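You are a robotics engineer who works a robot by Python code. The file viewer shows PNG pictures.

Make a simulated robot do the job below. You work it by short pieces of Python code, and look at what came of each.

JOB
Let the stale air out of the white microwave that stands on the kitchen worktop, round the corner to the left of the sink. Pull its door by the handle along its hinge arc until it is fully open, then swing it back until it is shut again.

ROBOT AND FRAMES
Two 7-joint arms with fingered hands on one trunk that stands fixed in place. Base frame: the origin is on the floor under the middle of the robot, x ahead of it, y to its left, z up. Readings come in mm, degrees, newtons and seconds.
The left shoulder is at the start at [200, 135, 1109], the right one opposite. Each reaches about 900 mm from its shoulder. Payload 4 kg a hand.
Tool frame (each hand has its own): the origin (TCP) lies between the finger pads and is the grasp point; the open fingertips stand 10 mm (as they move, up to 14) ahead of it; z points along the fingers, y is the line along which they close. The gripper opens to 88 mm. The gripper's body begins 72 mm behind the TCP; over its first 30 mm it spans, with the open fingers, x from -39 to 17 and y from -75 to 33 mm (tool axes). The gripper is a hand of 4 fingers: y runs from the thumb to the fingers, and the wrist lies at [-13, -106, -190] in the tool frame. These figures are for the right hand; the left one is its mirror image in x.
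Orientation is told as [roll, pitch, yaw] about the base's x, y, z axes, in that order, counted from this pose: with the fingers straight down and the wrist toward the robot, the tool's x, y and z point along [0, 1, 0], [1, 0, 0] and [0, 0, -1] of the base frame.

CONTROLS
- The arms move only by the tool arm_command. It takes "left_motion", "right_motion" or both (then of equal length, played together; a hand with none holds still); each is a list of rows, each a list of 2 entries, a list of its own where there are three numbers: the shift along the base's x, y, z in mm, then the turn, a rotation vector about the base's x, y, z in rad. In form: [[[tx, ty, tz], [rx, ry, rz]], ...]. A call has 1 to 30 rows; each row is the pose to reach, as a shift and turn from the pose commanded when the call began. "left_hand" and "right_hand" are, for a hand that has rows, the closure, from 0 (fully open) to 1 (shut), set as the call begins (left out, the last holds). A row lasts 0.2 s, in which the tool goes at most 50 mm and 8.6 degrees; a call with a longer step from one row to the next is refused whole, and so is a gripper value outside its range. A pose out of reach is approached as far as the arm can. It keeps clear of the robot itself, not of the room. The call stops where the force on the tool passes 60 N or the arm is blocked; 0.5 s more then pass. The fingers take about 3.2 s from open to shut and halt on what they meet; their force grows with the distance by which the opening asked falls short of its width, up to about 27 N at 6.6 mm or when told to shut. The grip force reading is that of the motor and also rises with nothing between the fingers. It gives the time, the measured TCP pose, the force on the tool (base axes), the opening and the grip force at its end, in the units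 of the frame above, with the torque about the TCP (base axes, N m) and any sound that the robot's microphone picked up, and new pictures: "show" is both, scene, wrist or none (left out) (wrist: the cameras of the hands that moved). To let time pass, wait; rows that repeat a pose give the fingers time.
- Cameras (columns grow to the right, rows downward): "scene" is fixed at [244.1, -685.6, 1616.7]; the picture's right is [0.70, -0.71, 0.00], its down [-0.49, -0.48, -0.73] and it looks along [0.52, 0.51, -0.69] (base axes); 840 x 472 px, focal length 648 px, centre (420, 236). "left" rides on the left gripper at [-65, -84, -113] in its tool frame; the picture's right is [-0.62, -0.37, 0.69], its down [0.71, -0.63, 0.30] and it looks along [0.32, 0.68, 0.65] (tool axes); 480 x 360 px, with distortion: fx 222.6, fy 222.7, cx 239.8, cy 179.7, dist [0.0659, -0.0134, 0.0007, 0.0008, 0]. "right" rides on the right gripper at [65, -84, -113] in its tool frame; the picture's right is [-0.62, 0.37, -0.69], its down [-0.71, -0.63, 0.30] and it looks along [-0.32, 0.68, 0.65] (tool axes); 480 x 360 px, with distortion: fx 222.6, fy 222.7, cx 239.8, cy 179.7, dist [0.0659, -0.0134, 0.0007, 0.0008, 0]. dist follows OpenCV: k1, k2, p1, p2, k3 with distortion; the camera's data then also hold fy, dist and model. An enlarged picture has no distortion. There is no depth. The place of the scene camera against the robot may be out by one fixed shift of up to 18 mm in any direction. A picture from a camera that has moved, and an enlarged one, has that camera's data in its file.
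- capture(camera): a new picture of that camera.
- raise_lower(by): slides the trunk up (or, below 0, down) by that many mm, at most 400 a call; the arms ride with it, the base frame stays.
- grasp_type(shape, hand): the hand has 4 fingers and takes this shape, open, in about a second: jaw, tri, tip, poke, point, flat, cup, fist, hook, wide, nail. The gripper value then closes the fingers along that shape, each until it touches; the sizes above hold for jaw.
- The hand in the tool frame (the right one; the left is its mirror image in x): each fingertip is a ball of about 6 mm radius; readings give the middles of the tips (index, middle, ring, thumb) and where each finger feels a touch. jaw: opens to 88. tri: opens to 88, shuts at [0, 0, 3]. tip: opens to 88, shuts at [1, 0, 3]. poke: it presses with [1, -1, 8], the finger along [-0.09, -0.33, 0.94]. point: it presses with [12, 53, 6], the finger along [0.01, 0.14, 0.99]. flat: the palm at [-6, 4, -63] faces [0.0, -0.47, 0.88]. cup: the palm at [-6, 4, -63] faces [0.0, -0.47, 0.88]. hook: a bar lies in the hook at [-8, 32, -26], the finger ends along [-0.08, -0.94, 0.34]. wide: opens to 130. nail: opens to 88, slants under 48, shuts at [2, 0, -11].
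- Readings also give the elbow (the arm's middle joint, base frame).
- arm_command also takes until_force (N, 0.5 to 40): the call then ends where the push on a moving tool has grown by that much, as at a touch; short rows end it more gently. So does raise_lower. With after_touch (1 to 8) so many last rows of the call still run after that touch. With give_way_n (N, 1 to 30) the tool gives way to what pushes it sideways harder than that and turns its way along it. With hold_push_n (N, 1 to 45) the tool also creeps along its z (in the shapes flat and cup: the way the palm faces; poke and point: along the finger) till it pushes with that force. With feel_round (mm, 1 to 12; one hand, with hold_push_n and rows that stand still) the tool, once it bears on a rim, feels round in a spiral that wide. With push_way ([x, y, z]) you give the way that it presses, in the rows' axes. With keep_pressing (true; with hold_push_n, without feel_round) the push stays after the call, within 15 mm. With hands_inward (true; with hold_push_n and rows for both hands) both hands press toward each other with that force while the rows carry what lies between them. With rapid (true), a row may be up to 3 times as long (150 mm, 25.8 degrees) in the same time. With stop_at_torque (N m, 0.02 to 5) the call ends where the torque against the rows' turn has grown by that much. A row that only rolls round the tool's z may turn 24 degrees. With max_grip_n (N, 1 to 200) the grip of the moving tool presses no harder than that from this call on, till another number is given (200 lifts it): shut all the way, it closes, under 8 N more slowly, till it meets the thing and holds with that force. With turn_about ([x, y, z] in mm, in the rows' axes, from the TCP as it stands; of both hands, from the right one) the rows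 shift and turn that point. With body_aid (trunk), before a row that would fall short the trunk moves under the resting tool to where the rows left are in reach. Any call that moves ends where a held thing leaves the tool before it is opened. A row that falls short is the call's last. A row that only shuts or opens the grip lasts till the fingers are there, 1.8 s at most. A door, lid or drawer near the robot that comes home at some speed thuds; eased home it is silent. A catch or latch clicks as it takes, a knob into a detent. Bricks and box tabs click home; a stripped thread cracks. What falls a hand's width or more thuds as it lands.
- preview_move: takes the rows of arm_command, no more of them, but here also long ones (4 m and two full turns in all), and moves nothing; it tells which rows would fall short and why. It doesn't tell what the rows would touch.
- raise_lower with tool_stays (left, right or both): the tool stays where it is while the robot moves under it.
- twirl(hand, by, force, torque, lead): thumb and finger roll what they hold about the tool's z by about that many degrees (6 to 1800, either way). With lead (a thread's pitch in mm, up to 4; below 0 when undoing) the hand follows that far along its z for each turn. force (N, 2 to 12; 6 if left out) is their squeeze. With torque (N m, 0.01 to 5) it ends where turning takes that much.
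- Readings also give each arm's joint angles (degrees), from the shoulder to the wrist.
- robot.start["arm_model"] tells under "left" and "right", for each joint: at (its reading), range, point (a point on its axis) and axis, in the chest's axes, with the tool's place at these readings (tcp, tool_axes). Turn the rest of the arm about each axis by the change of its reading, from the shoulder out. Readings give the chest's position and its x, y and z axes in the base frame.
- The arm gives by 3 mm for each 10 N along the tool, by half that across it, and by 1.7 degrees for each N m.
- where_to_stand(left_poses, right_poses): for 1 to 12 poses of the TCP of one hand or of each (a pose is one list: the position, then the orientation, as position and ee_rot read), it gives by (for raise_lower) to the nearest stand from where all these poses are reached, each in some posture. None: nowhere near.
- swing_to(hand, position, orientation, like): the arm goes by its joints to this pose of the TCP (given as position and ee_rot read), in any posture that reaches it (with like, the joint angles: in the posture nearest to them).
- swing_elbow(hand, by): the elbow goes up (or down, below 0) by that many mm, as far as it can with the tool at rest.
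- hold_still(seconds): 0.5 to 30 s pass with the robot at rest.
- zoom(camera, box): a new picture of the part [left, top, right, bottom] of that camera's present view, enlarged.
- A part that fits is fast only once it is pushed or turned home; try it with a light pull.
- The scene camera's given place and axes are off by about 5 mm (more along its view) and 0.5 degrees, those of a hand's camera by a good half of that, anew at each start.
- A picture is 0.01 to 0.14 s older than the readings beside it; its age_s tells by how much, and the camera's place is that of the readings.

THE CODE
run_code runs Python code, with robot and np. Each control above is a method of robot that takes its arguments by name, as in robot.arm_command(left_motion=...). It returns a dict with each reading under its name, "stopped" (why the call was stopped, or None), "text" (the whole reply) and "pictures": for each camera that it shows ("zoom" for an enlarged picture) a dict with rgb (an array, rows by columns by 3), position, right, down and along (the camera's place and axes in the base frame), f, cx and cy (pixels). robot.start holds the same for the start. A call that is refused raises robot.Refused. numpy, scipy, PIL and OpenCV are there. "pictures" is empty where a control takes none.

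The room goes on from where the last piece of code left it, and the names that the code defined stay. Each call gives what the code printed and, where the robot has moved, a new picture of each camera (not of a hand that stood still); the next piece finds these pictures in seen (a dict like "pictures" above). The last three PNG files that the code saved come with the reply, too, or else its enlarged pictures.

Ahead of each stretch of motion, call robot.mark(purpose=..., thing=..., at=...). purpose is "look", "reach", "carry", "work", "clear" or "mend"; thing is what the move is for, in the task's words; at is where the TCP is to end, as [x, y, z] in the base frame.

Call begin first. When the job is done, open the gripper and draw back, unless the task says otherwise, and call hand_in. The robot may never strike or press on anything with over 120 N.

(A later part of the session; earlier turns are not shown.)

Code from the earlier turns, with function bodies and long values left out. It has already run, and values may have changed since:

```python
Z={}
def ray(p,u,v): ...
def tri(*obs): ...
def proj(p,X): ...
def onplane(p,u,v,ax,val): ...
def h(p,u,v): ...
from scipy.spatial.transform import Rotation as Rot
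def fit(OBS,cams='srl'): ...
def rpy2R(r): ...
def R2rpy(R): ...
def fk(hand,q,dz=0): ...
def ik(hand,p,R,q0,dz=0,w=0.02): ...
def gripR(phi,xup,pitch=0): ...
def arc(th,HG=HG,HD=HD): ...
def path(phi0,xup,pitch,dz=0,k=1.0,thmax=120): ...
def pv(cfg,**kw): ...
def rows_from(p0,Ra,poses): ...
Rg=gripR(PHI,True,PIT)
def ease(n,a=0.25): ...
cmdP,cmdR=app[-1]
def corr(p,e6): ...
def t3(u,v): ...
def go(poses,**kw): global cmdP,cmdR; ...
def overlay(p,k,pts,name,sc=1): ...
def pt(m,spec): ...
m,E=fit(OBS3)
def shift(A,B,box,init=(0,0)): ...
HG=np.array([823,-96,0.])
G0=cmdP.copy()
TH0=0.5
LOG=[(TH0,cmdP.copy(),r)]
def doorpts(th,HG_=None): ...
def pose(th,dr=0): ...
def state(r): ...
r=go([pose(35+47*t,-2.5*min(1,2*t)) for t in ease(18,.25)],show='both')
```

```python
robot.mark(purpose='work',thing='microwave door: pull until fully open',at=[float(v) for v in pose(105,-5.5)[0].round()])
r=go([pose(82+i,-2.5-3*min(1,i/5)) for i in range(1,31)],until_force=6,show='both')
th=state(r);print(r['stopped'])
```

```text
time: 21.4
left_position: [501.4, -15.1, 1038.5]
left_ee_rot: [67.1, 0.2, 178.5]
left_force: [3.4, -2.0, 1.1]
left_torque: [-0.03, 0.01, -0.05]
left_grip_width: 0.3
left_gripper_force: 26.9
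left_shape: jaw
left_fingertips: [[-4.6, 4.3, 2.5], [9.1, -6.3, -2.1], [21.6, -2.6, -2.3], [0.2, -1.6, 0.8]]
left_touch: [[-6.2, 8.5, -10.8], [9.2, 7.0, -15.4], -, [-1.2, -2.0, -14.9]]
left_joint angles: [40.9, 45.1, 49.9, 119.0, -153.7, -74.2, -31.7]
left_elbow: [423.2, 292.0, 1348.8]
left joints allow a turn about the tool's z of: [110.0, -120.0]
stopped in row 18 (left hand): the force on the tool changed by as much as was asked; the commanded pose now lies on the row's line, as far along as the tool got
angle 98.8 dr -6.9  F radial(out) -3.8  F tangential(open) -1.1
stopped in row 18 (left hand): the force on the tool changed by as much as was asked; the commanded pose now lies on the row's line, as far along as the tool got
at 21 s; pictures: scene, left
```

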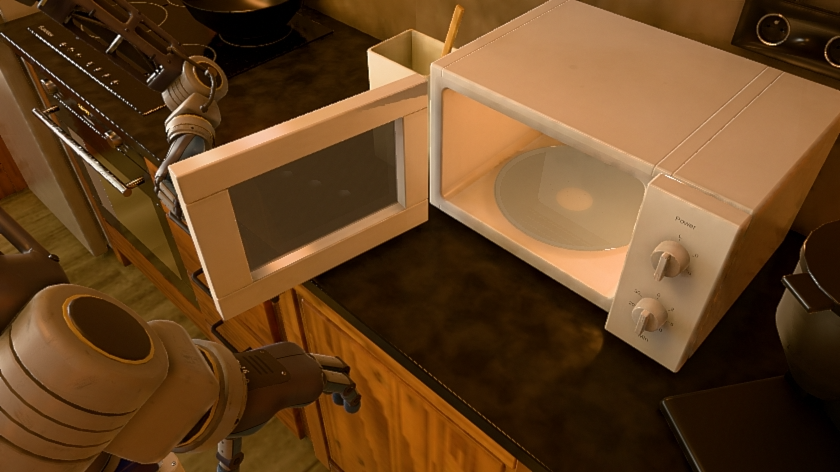

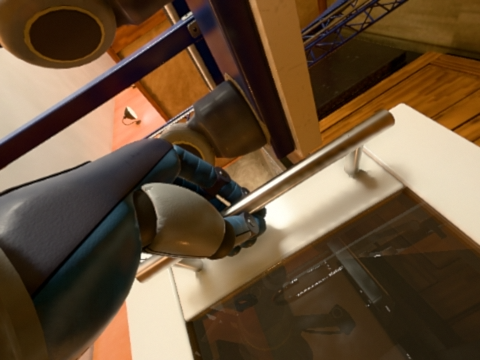

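```python
S100=r['pictures']['scene'];L100=r['pictures']['left']
Z['o']=robot.zoom(camera='scene',box=[140,130,320,330])['pictures']['zoom']
thc=98.7
cmdP,cmdR=pose(thc,-5.5)
robot.mark(purpose='work',thing='microwave door: pull until fully open',at=[float(v) for v in pose(110,-5.5)[0].round()])
ths=thc+np.cumsum([.4,.5,.5,.6,.6,.6]+[.75]*24)
r=go([pose(t,-5.5) for t in ths],until_force=8,show='both')
th=state(r)
Z['p']=robot.zoom(camera='scene',box=[140,130,320,330])['pictures']['zoom']
overlay(Z['o'],'s',doorpts(100),'o.png');overlay(Z['p'],'s',doorpts(th+1),'p.png')
```

```text
time: 22.6
left_position: [501.2, -14.9, 1038.5]
left_ee_rot: [67.1, 0.0, 177.7]
left_force: [3.9, -3.5, -0.3]
left_torque: [-0.02, 0.06, -0.02]
left_grip_width: 0.3
left_gripper_force: 27.0
left_shape: jaw
left_fingertips: [[-4.6, 4.3, 2.5], [9.1, -6.3, -2.1], [21.6, -2.6, -2.3], [0.2, -1.6, 0.8]]
left_touch: [[-7.1, 7.4, -11.0], [8.2, 7.4, -15.0], -, [0.1, -2.8, -14.5]]
left_joint angles: [40.5, 45.2, 49.7, 118.5, -154.1, -74.9, -31.6]
left_elbow: [423.9, 290.5, 1345.5]
left joints allow a turn about the tool's z of: [110.0, -130.0]
stopped in row 3 (left hand): the force on the tool changed by as much as was asked; the commanded pose now lies on the row's line, as far along as the tool got
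angle 98.8 dr -6.6  F radial(out) -4.6  F tangential(open) -2.4
at 23 s; pictures: scene, o.png, p.png
```

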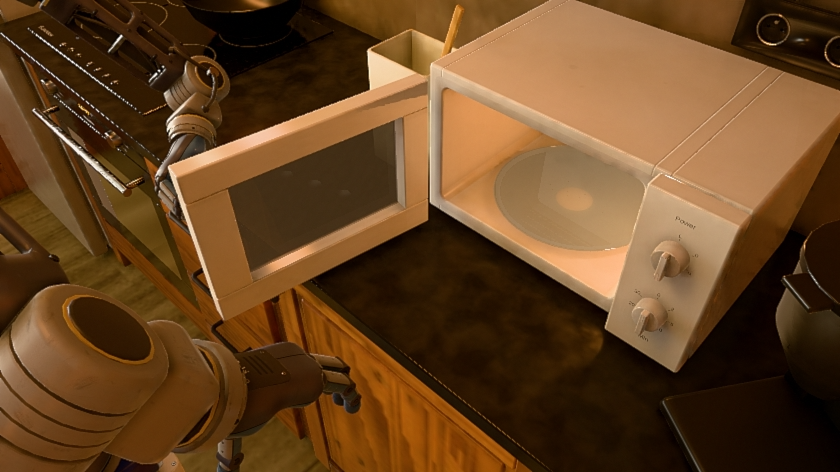

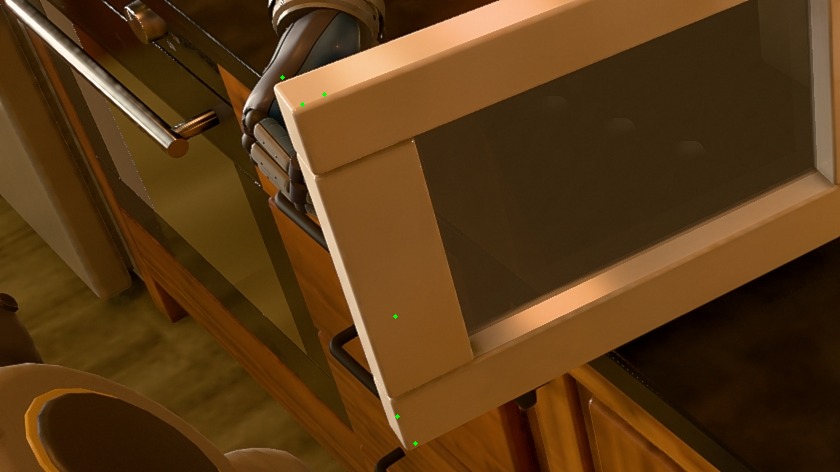

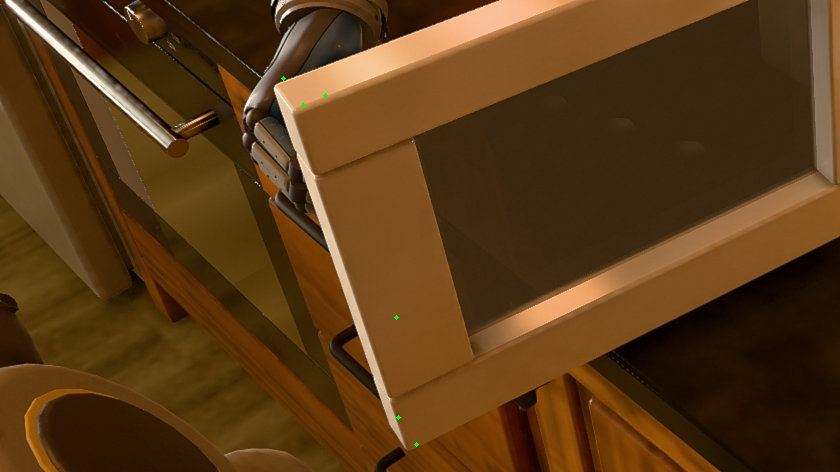

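```python
cmdP=np.array([500.4,-14.0,1038.3]);cmdR=pose(99.9)[1]
drf=lambda t: float(np.interp(t,[0,35,82,99],[-3,-4,-6,-6]))
back=[pose(t,drf(t)) for t in 99+(4.5-99)*ease(30,.22)]
pvw=robot.preview_move(left_motion=rows_from(cmdP,cmdR,back));print(pvw['text'])
if 'every row' in pvw['text']:
    robot.mark(purpose='work',thing='microwave door: swing back shut by the handle',at=[float(v) for v in back[-1][0].round()])
    r=go(back,show='both');state(r)
    Z['q']=robot.zoom(camera='scene',box=[540,160,720,340])['pictures']['zoom']
    overlay(Z['q'],'s',[],'q.png')
```

```text
every row is in reach
left fingertips at the last pose, as now bent (base frame): [[765.0, -431.0, 1033.0], [766.0, -421.0, 1047.0], [771.0, -423.0, 1059.0], [766.0, -426.0, 1038.0]]
time: 28.8
left_position: [766.1, -425.7, 1037.6]
left_ee_rot: [66.9, 0.0, -87.2]
left_force: [1.8, 5.7, 0.2]
left_torque: [-0.02, -0.03, -0.08]
left_grip_width: 0.3
left_gripper_force: 26.7
left_shape: jaw
left_fingertips: [[-4.6, 4.3, 2.5], [9.1, -6.3, -2.1], [21.6, -2.6, -2.3], [-0.2, -0.1, 0.4]]
left_touch: [[-6.3, 8.0, -11.0], [8.2, 6.5, -14.6], -, [0.2, -3.2, -14.8]]
left_joint angles: [-43.7, 57.0, 11.8, 68.3, 42.0, -24.2, -120.4]
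left_elbow: [427.7, -91.9, 1277.4]
left joints allow a turn about the tool's z of: [10.0, -100.0]
angle 4.5 dr -3.9  F radial(out) -5.9  F tangential(open) -0.8
at 29 s; pictures: scene, left, q.png
```

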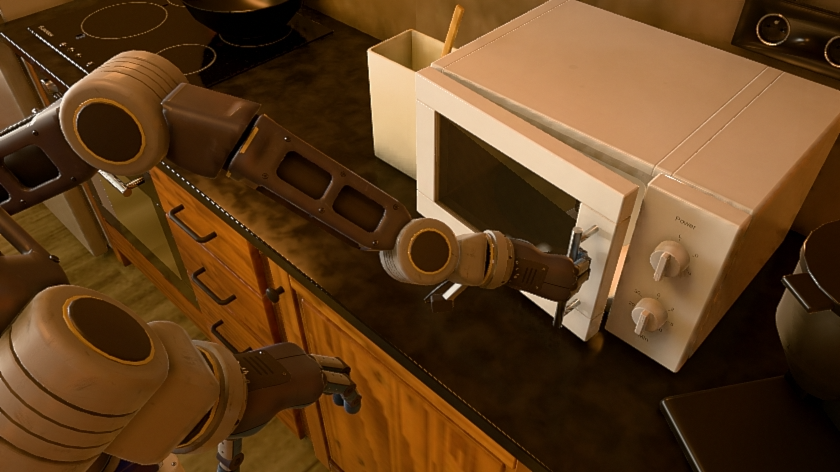

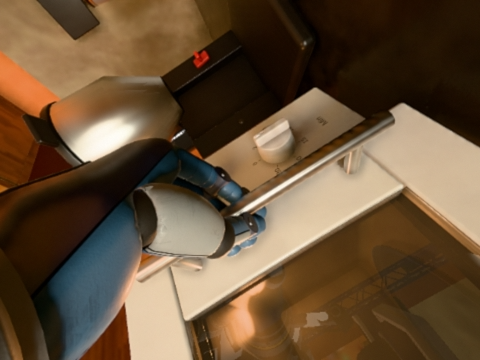

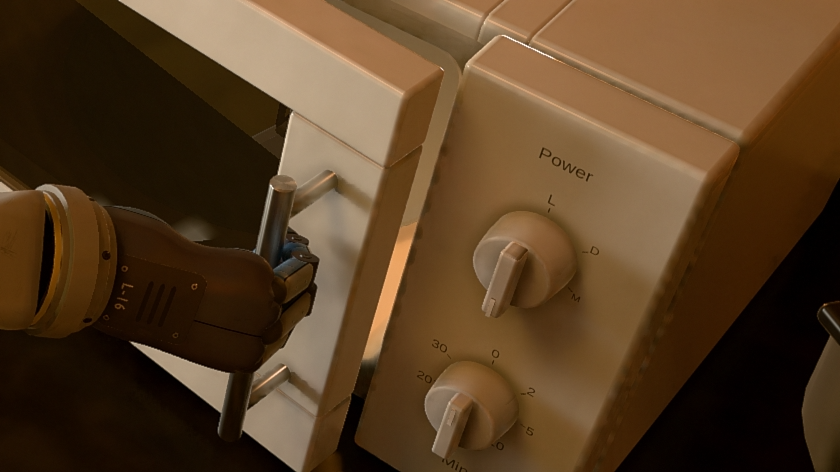

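```python
ths=4.5-np.cumsum([.5,.7,.7,.7,.7,.6,.5,.5,.4,.4,.4,.4,.4])
robot.mark(purpose='work',thing='microwave door: ease shut',at=[float(v) for v in pose(-1,-3.5)[0].round()])
r=go([pose(t,-3.5) for t in ths],until_force=8,show='both');th=state(r)
Z['r']=robot.zoom(camera='scene',box=[520,200,680,320])['pictures']['zoom']
print('handle top',shift(Z['i']['rgb'],Z['r']['rgb'],(388,50,440,84)),'seam',shift(Z['i']['rgb'],Z['r']['rgb'],(520,10,566,50)))
overlay(Z['r'],'s',[],'r.png')
```

```text
time: 32.0
left_position: [804.1, -429.7, 1037.9]
left_ee_rot: [66.7, -0.2, -80.8]
left_force: [-0.2, 5.7, 1.6]
left_torque: [-0.04, -0.03, -0.1]
left_grip_width: 0.3
left_gripper_force: 26.9
left_shape: jaw
left_fingertips: [[-5.6, 2.9, 2.5], [7.8, -5.9, -1.6], [21.6, -2.6, -2.3], [0.0, 1.4, 0.9]]
left_touch: [[-8.1, 8.3, -13.9], -, -, [-1.9, -3.1, -18.4]]
left_joint angles: [-47.9, 63.4, 3.1, 53.7, 65.9, -20.9, -136.4]
left_elbow: [423.9, -117.3, 1238.0]
left joints allow a turn about the tool's z of: [0.0, -70.0]
heard: click
stopped in row 13 (left hand): the force on the tool changed by as much as was asked; the commanded pose now lies on the row's line, as far along as the tool got
angle -2.1 dr -4.2  F radial(out) -5.7  F tangential(open) 0.5
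handle top (array([-0.  ,  0.02]), 0.9995789771687731) seam (array([-0.02, -0.02]), 0.9995484176403318)
at 32 s; pictures: scene, left, r.png
```

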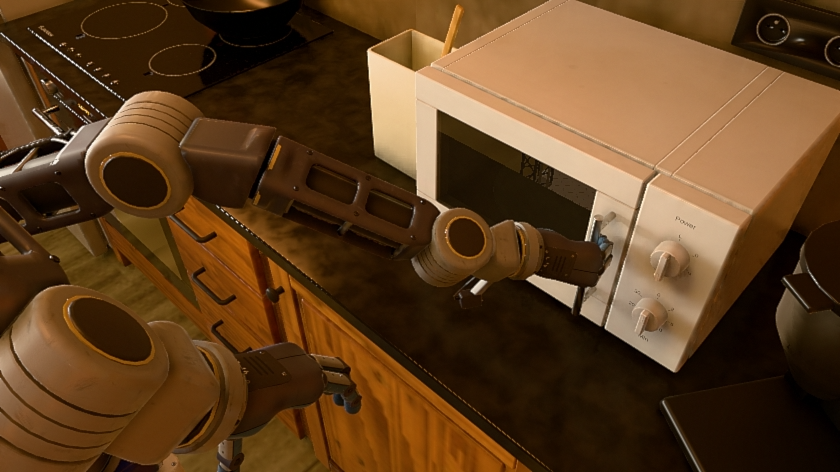

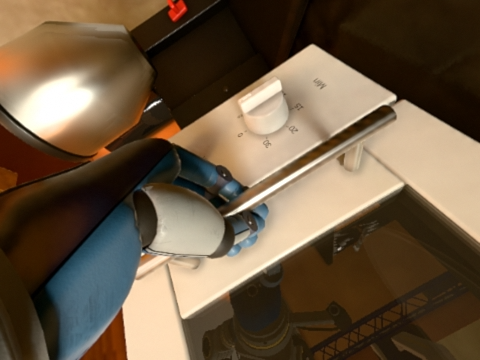

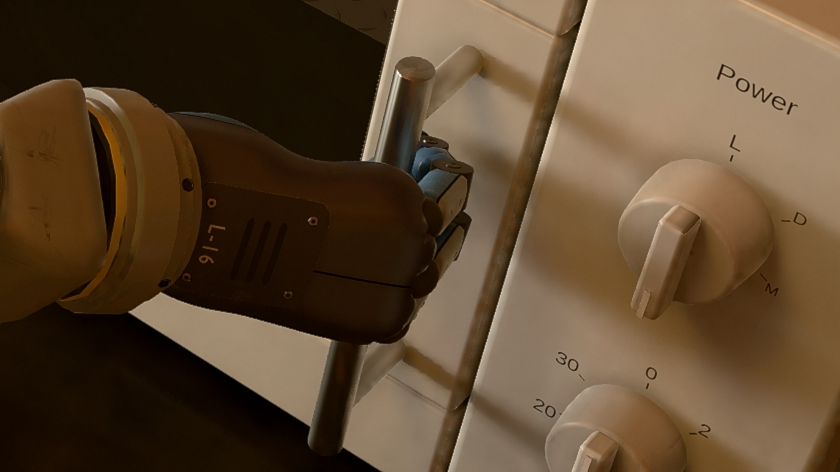

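```python
cmdP=np.array([804.2,-430.5,1038.0]);cmdR=pose(-1.9)[1]
zh=np.r_[cmdR[:2,2],0];zh/=np.linalg.norm(zh)
p0=cmdP.copy();Rk=cmdR.copy()
end=p0-150*zh+np.array([0,45,45])
robot.mark(purpose='clear',thing='microwave door handle',at=[float(v) for v in end.round()])
r=go([(p0-d_*zh,Rk) for d_ in (0,0,0,1,3,5,7)],left_hand=0.58)
if r['left_grip_width']>30:
    p1=cmdP.copy();c1=p1-80*zh+[0,0,8]
    out=[((1-t)**2*p1+2*t*(1-t)*c1+t*t*end,Rk) for t in ease(9,.35)]
    print(robot.preview_move(left_motion=rows_from(cmdP,cmdR,out))['text'])
    r=go(out,show='both')
Z['s']=robot.zoom(camera='scene',box=[540,160,720,340])['pictures']['zoom']
for nm,box in [('handle',(315,130,390,190)),('door corner',(420,20,500,140)),('knob1',(465,200,590,325)),('knob2',(415,350,530,465))]:
    print(nm,shift(Z['a']['rgb'],Z['s']['rgb'],box))
overlay(Z['s'],'s',[],'s.png')
```

```text
time: 35.6
left_position: [795.7, -432.2, 1037.9]
left_ee_rot: [66.7, -0.1, -80.9]
left_force: [0.3, 0.0, -0.2]
left_torque: [0.01, 0.01, 0.01]
left_grip_width: 38.0
left_gripper_force: 0.0
left_shape: jaw
left_fingertips: [[-4.9, 24.7, 3.1], [9.7, 24.3, 3.4], [23.0, 25.5, 0.0], [0.2, -24.4, 2.2]]
left_joint angles: [-48.6, 62.7, 3.2, 55.1, 65.2, -21.8, -135.4]
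left_elbow: [421.7, -118.4, 1240.7]
left joints allow a turn about the tool's z of: [0.0, -70.0]
every row is in reach
left fingertips at the last pose, as now bent (base frame): [[659.0, -434.0, 1078.0], [664.0, -434.0, 1090.0], [667.0, -433.0, 1104.0], [652.0, -385.0, 1082.0]]
time: 37.8
left_position: [653.6, -411.5, 1082.4]
left_ee_rot: [66.6, -0.1, -80.9]
left_force: [0.2, 0.1, -0.4]
left_torque: [-0.01, 0.01, 0.0]
left_grip_width: 38.0
left_gripper_force: 0.1
left_shape: jaw
left_fingertips: [[-4.9, 24.7, 3.1], [9.7, 24.3, 3.4], [23.0, 25.5, 0.0], [0.2, -24.4, 2.2]]
left_joint angles: [-56.6, 42.7, 5.4, 87.9, 57.3, -36.2, -120.5]
left_elbow: [347.6, -92.8, 1348.8]
left joints allow a turn about the tool's z of: [10.0, -120.0]
handle (array([0.  , 0.03]), 0.9982998865923359)
door corner (array([-0.02, -0.03]), 0.9988639985616066)
knob1 (array([0.02, 0.01]), 0.999465363177515)
knob2 (array([ 0.  , -0.01]), 0.9995456722433391)
at 38 s; pictures: scene, left, s.png
```

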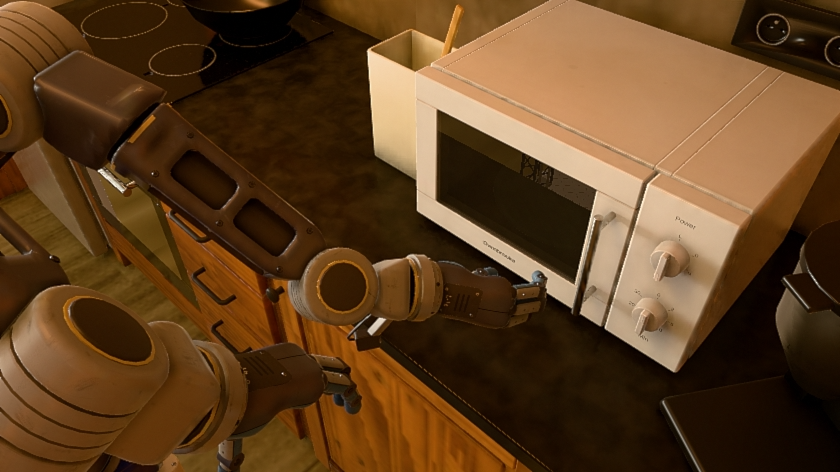

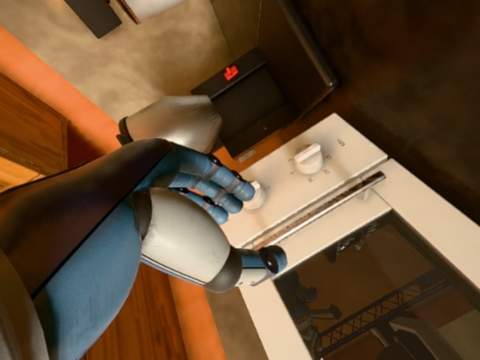

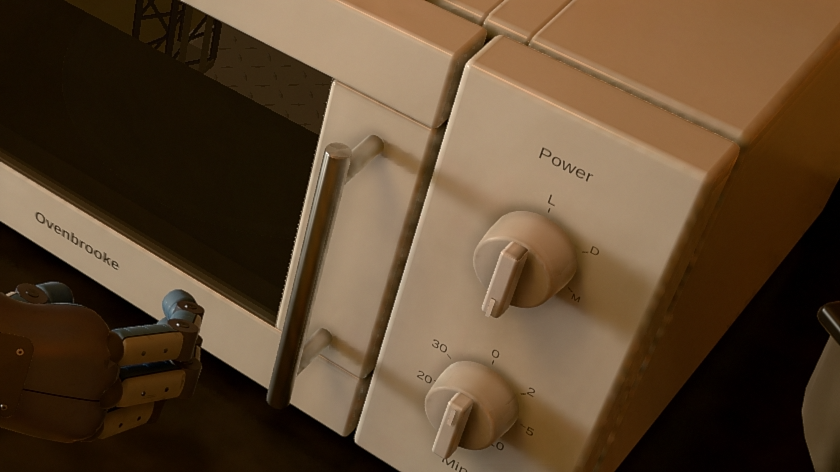

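Request:
hand_in()

```text
Handed in.
```

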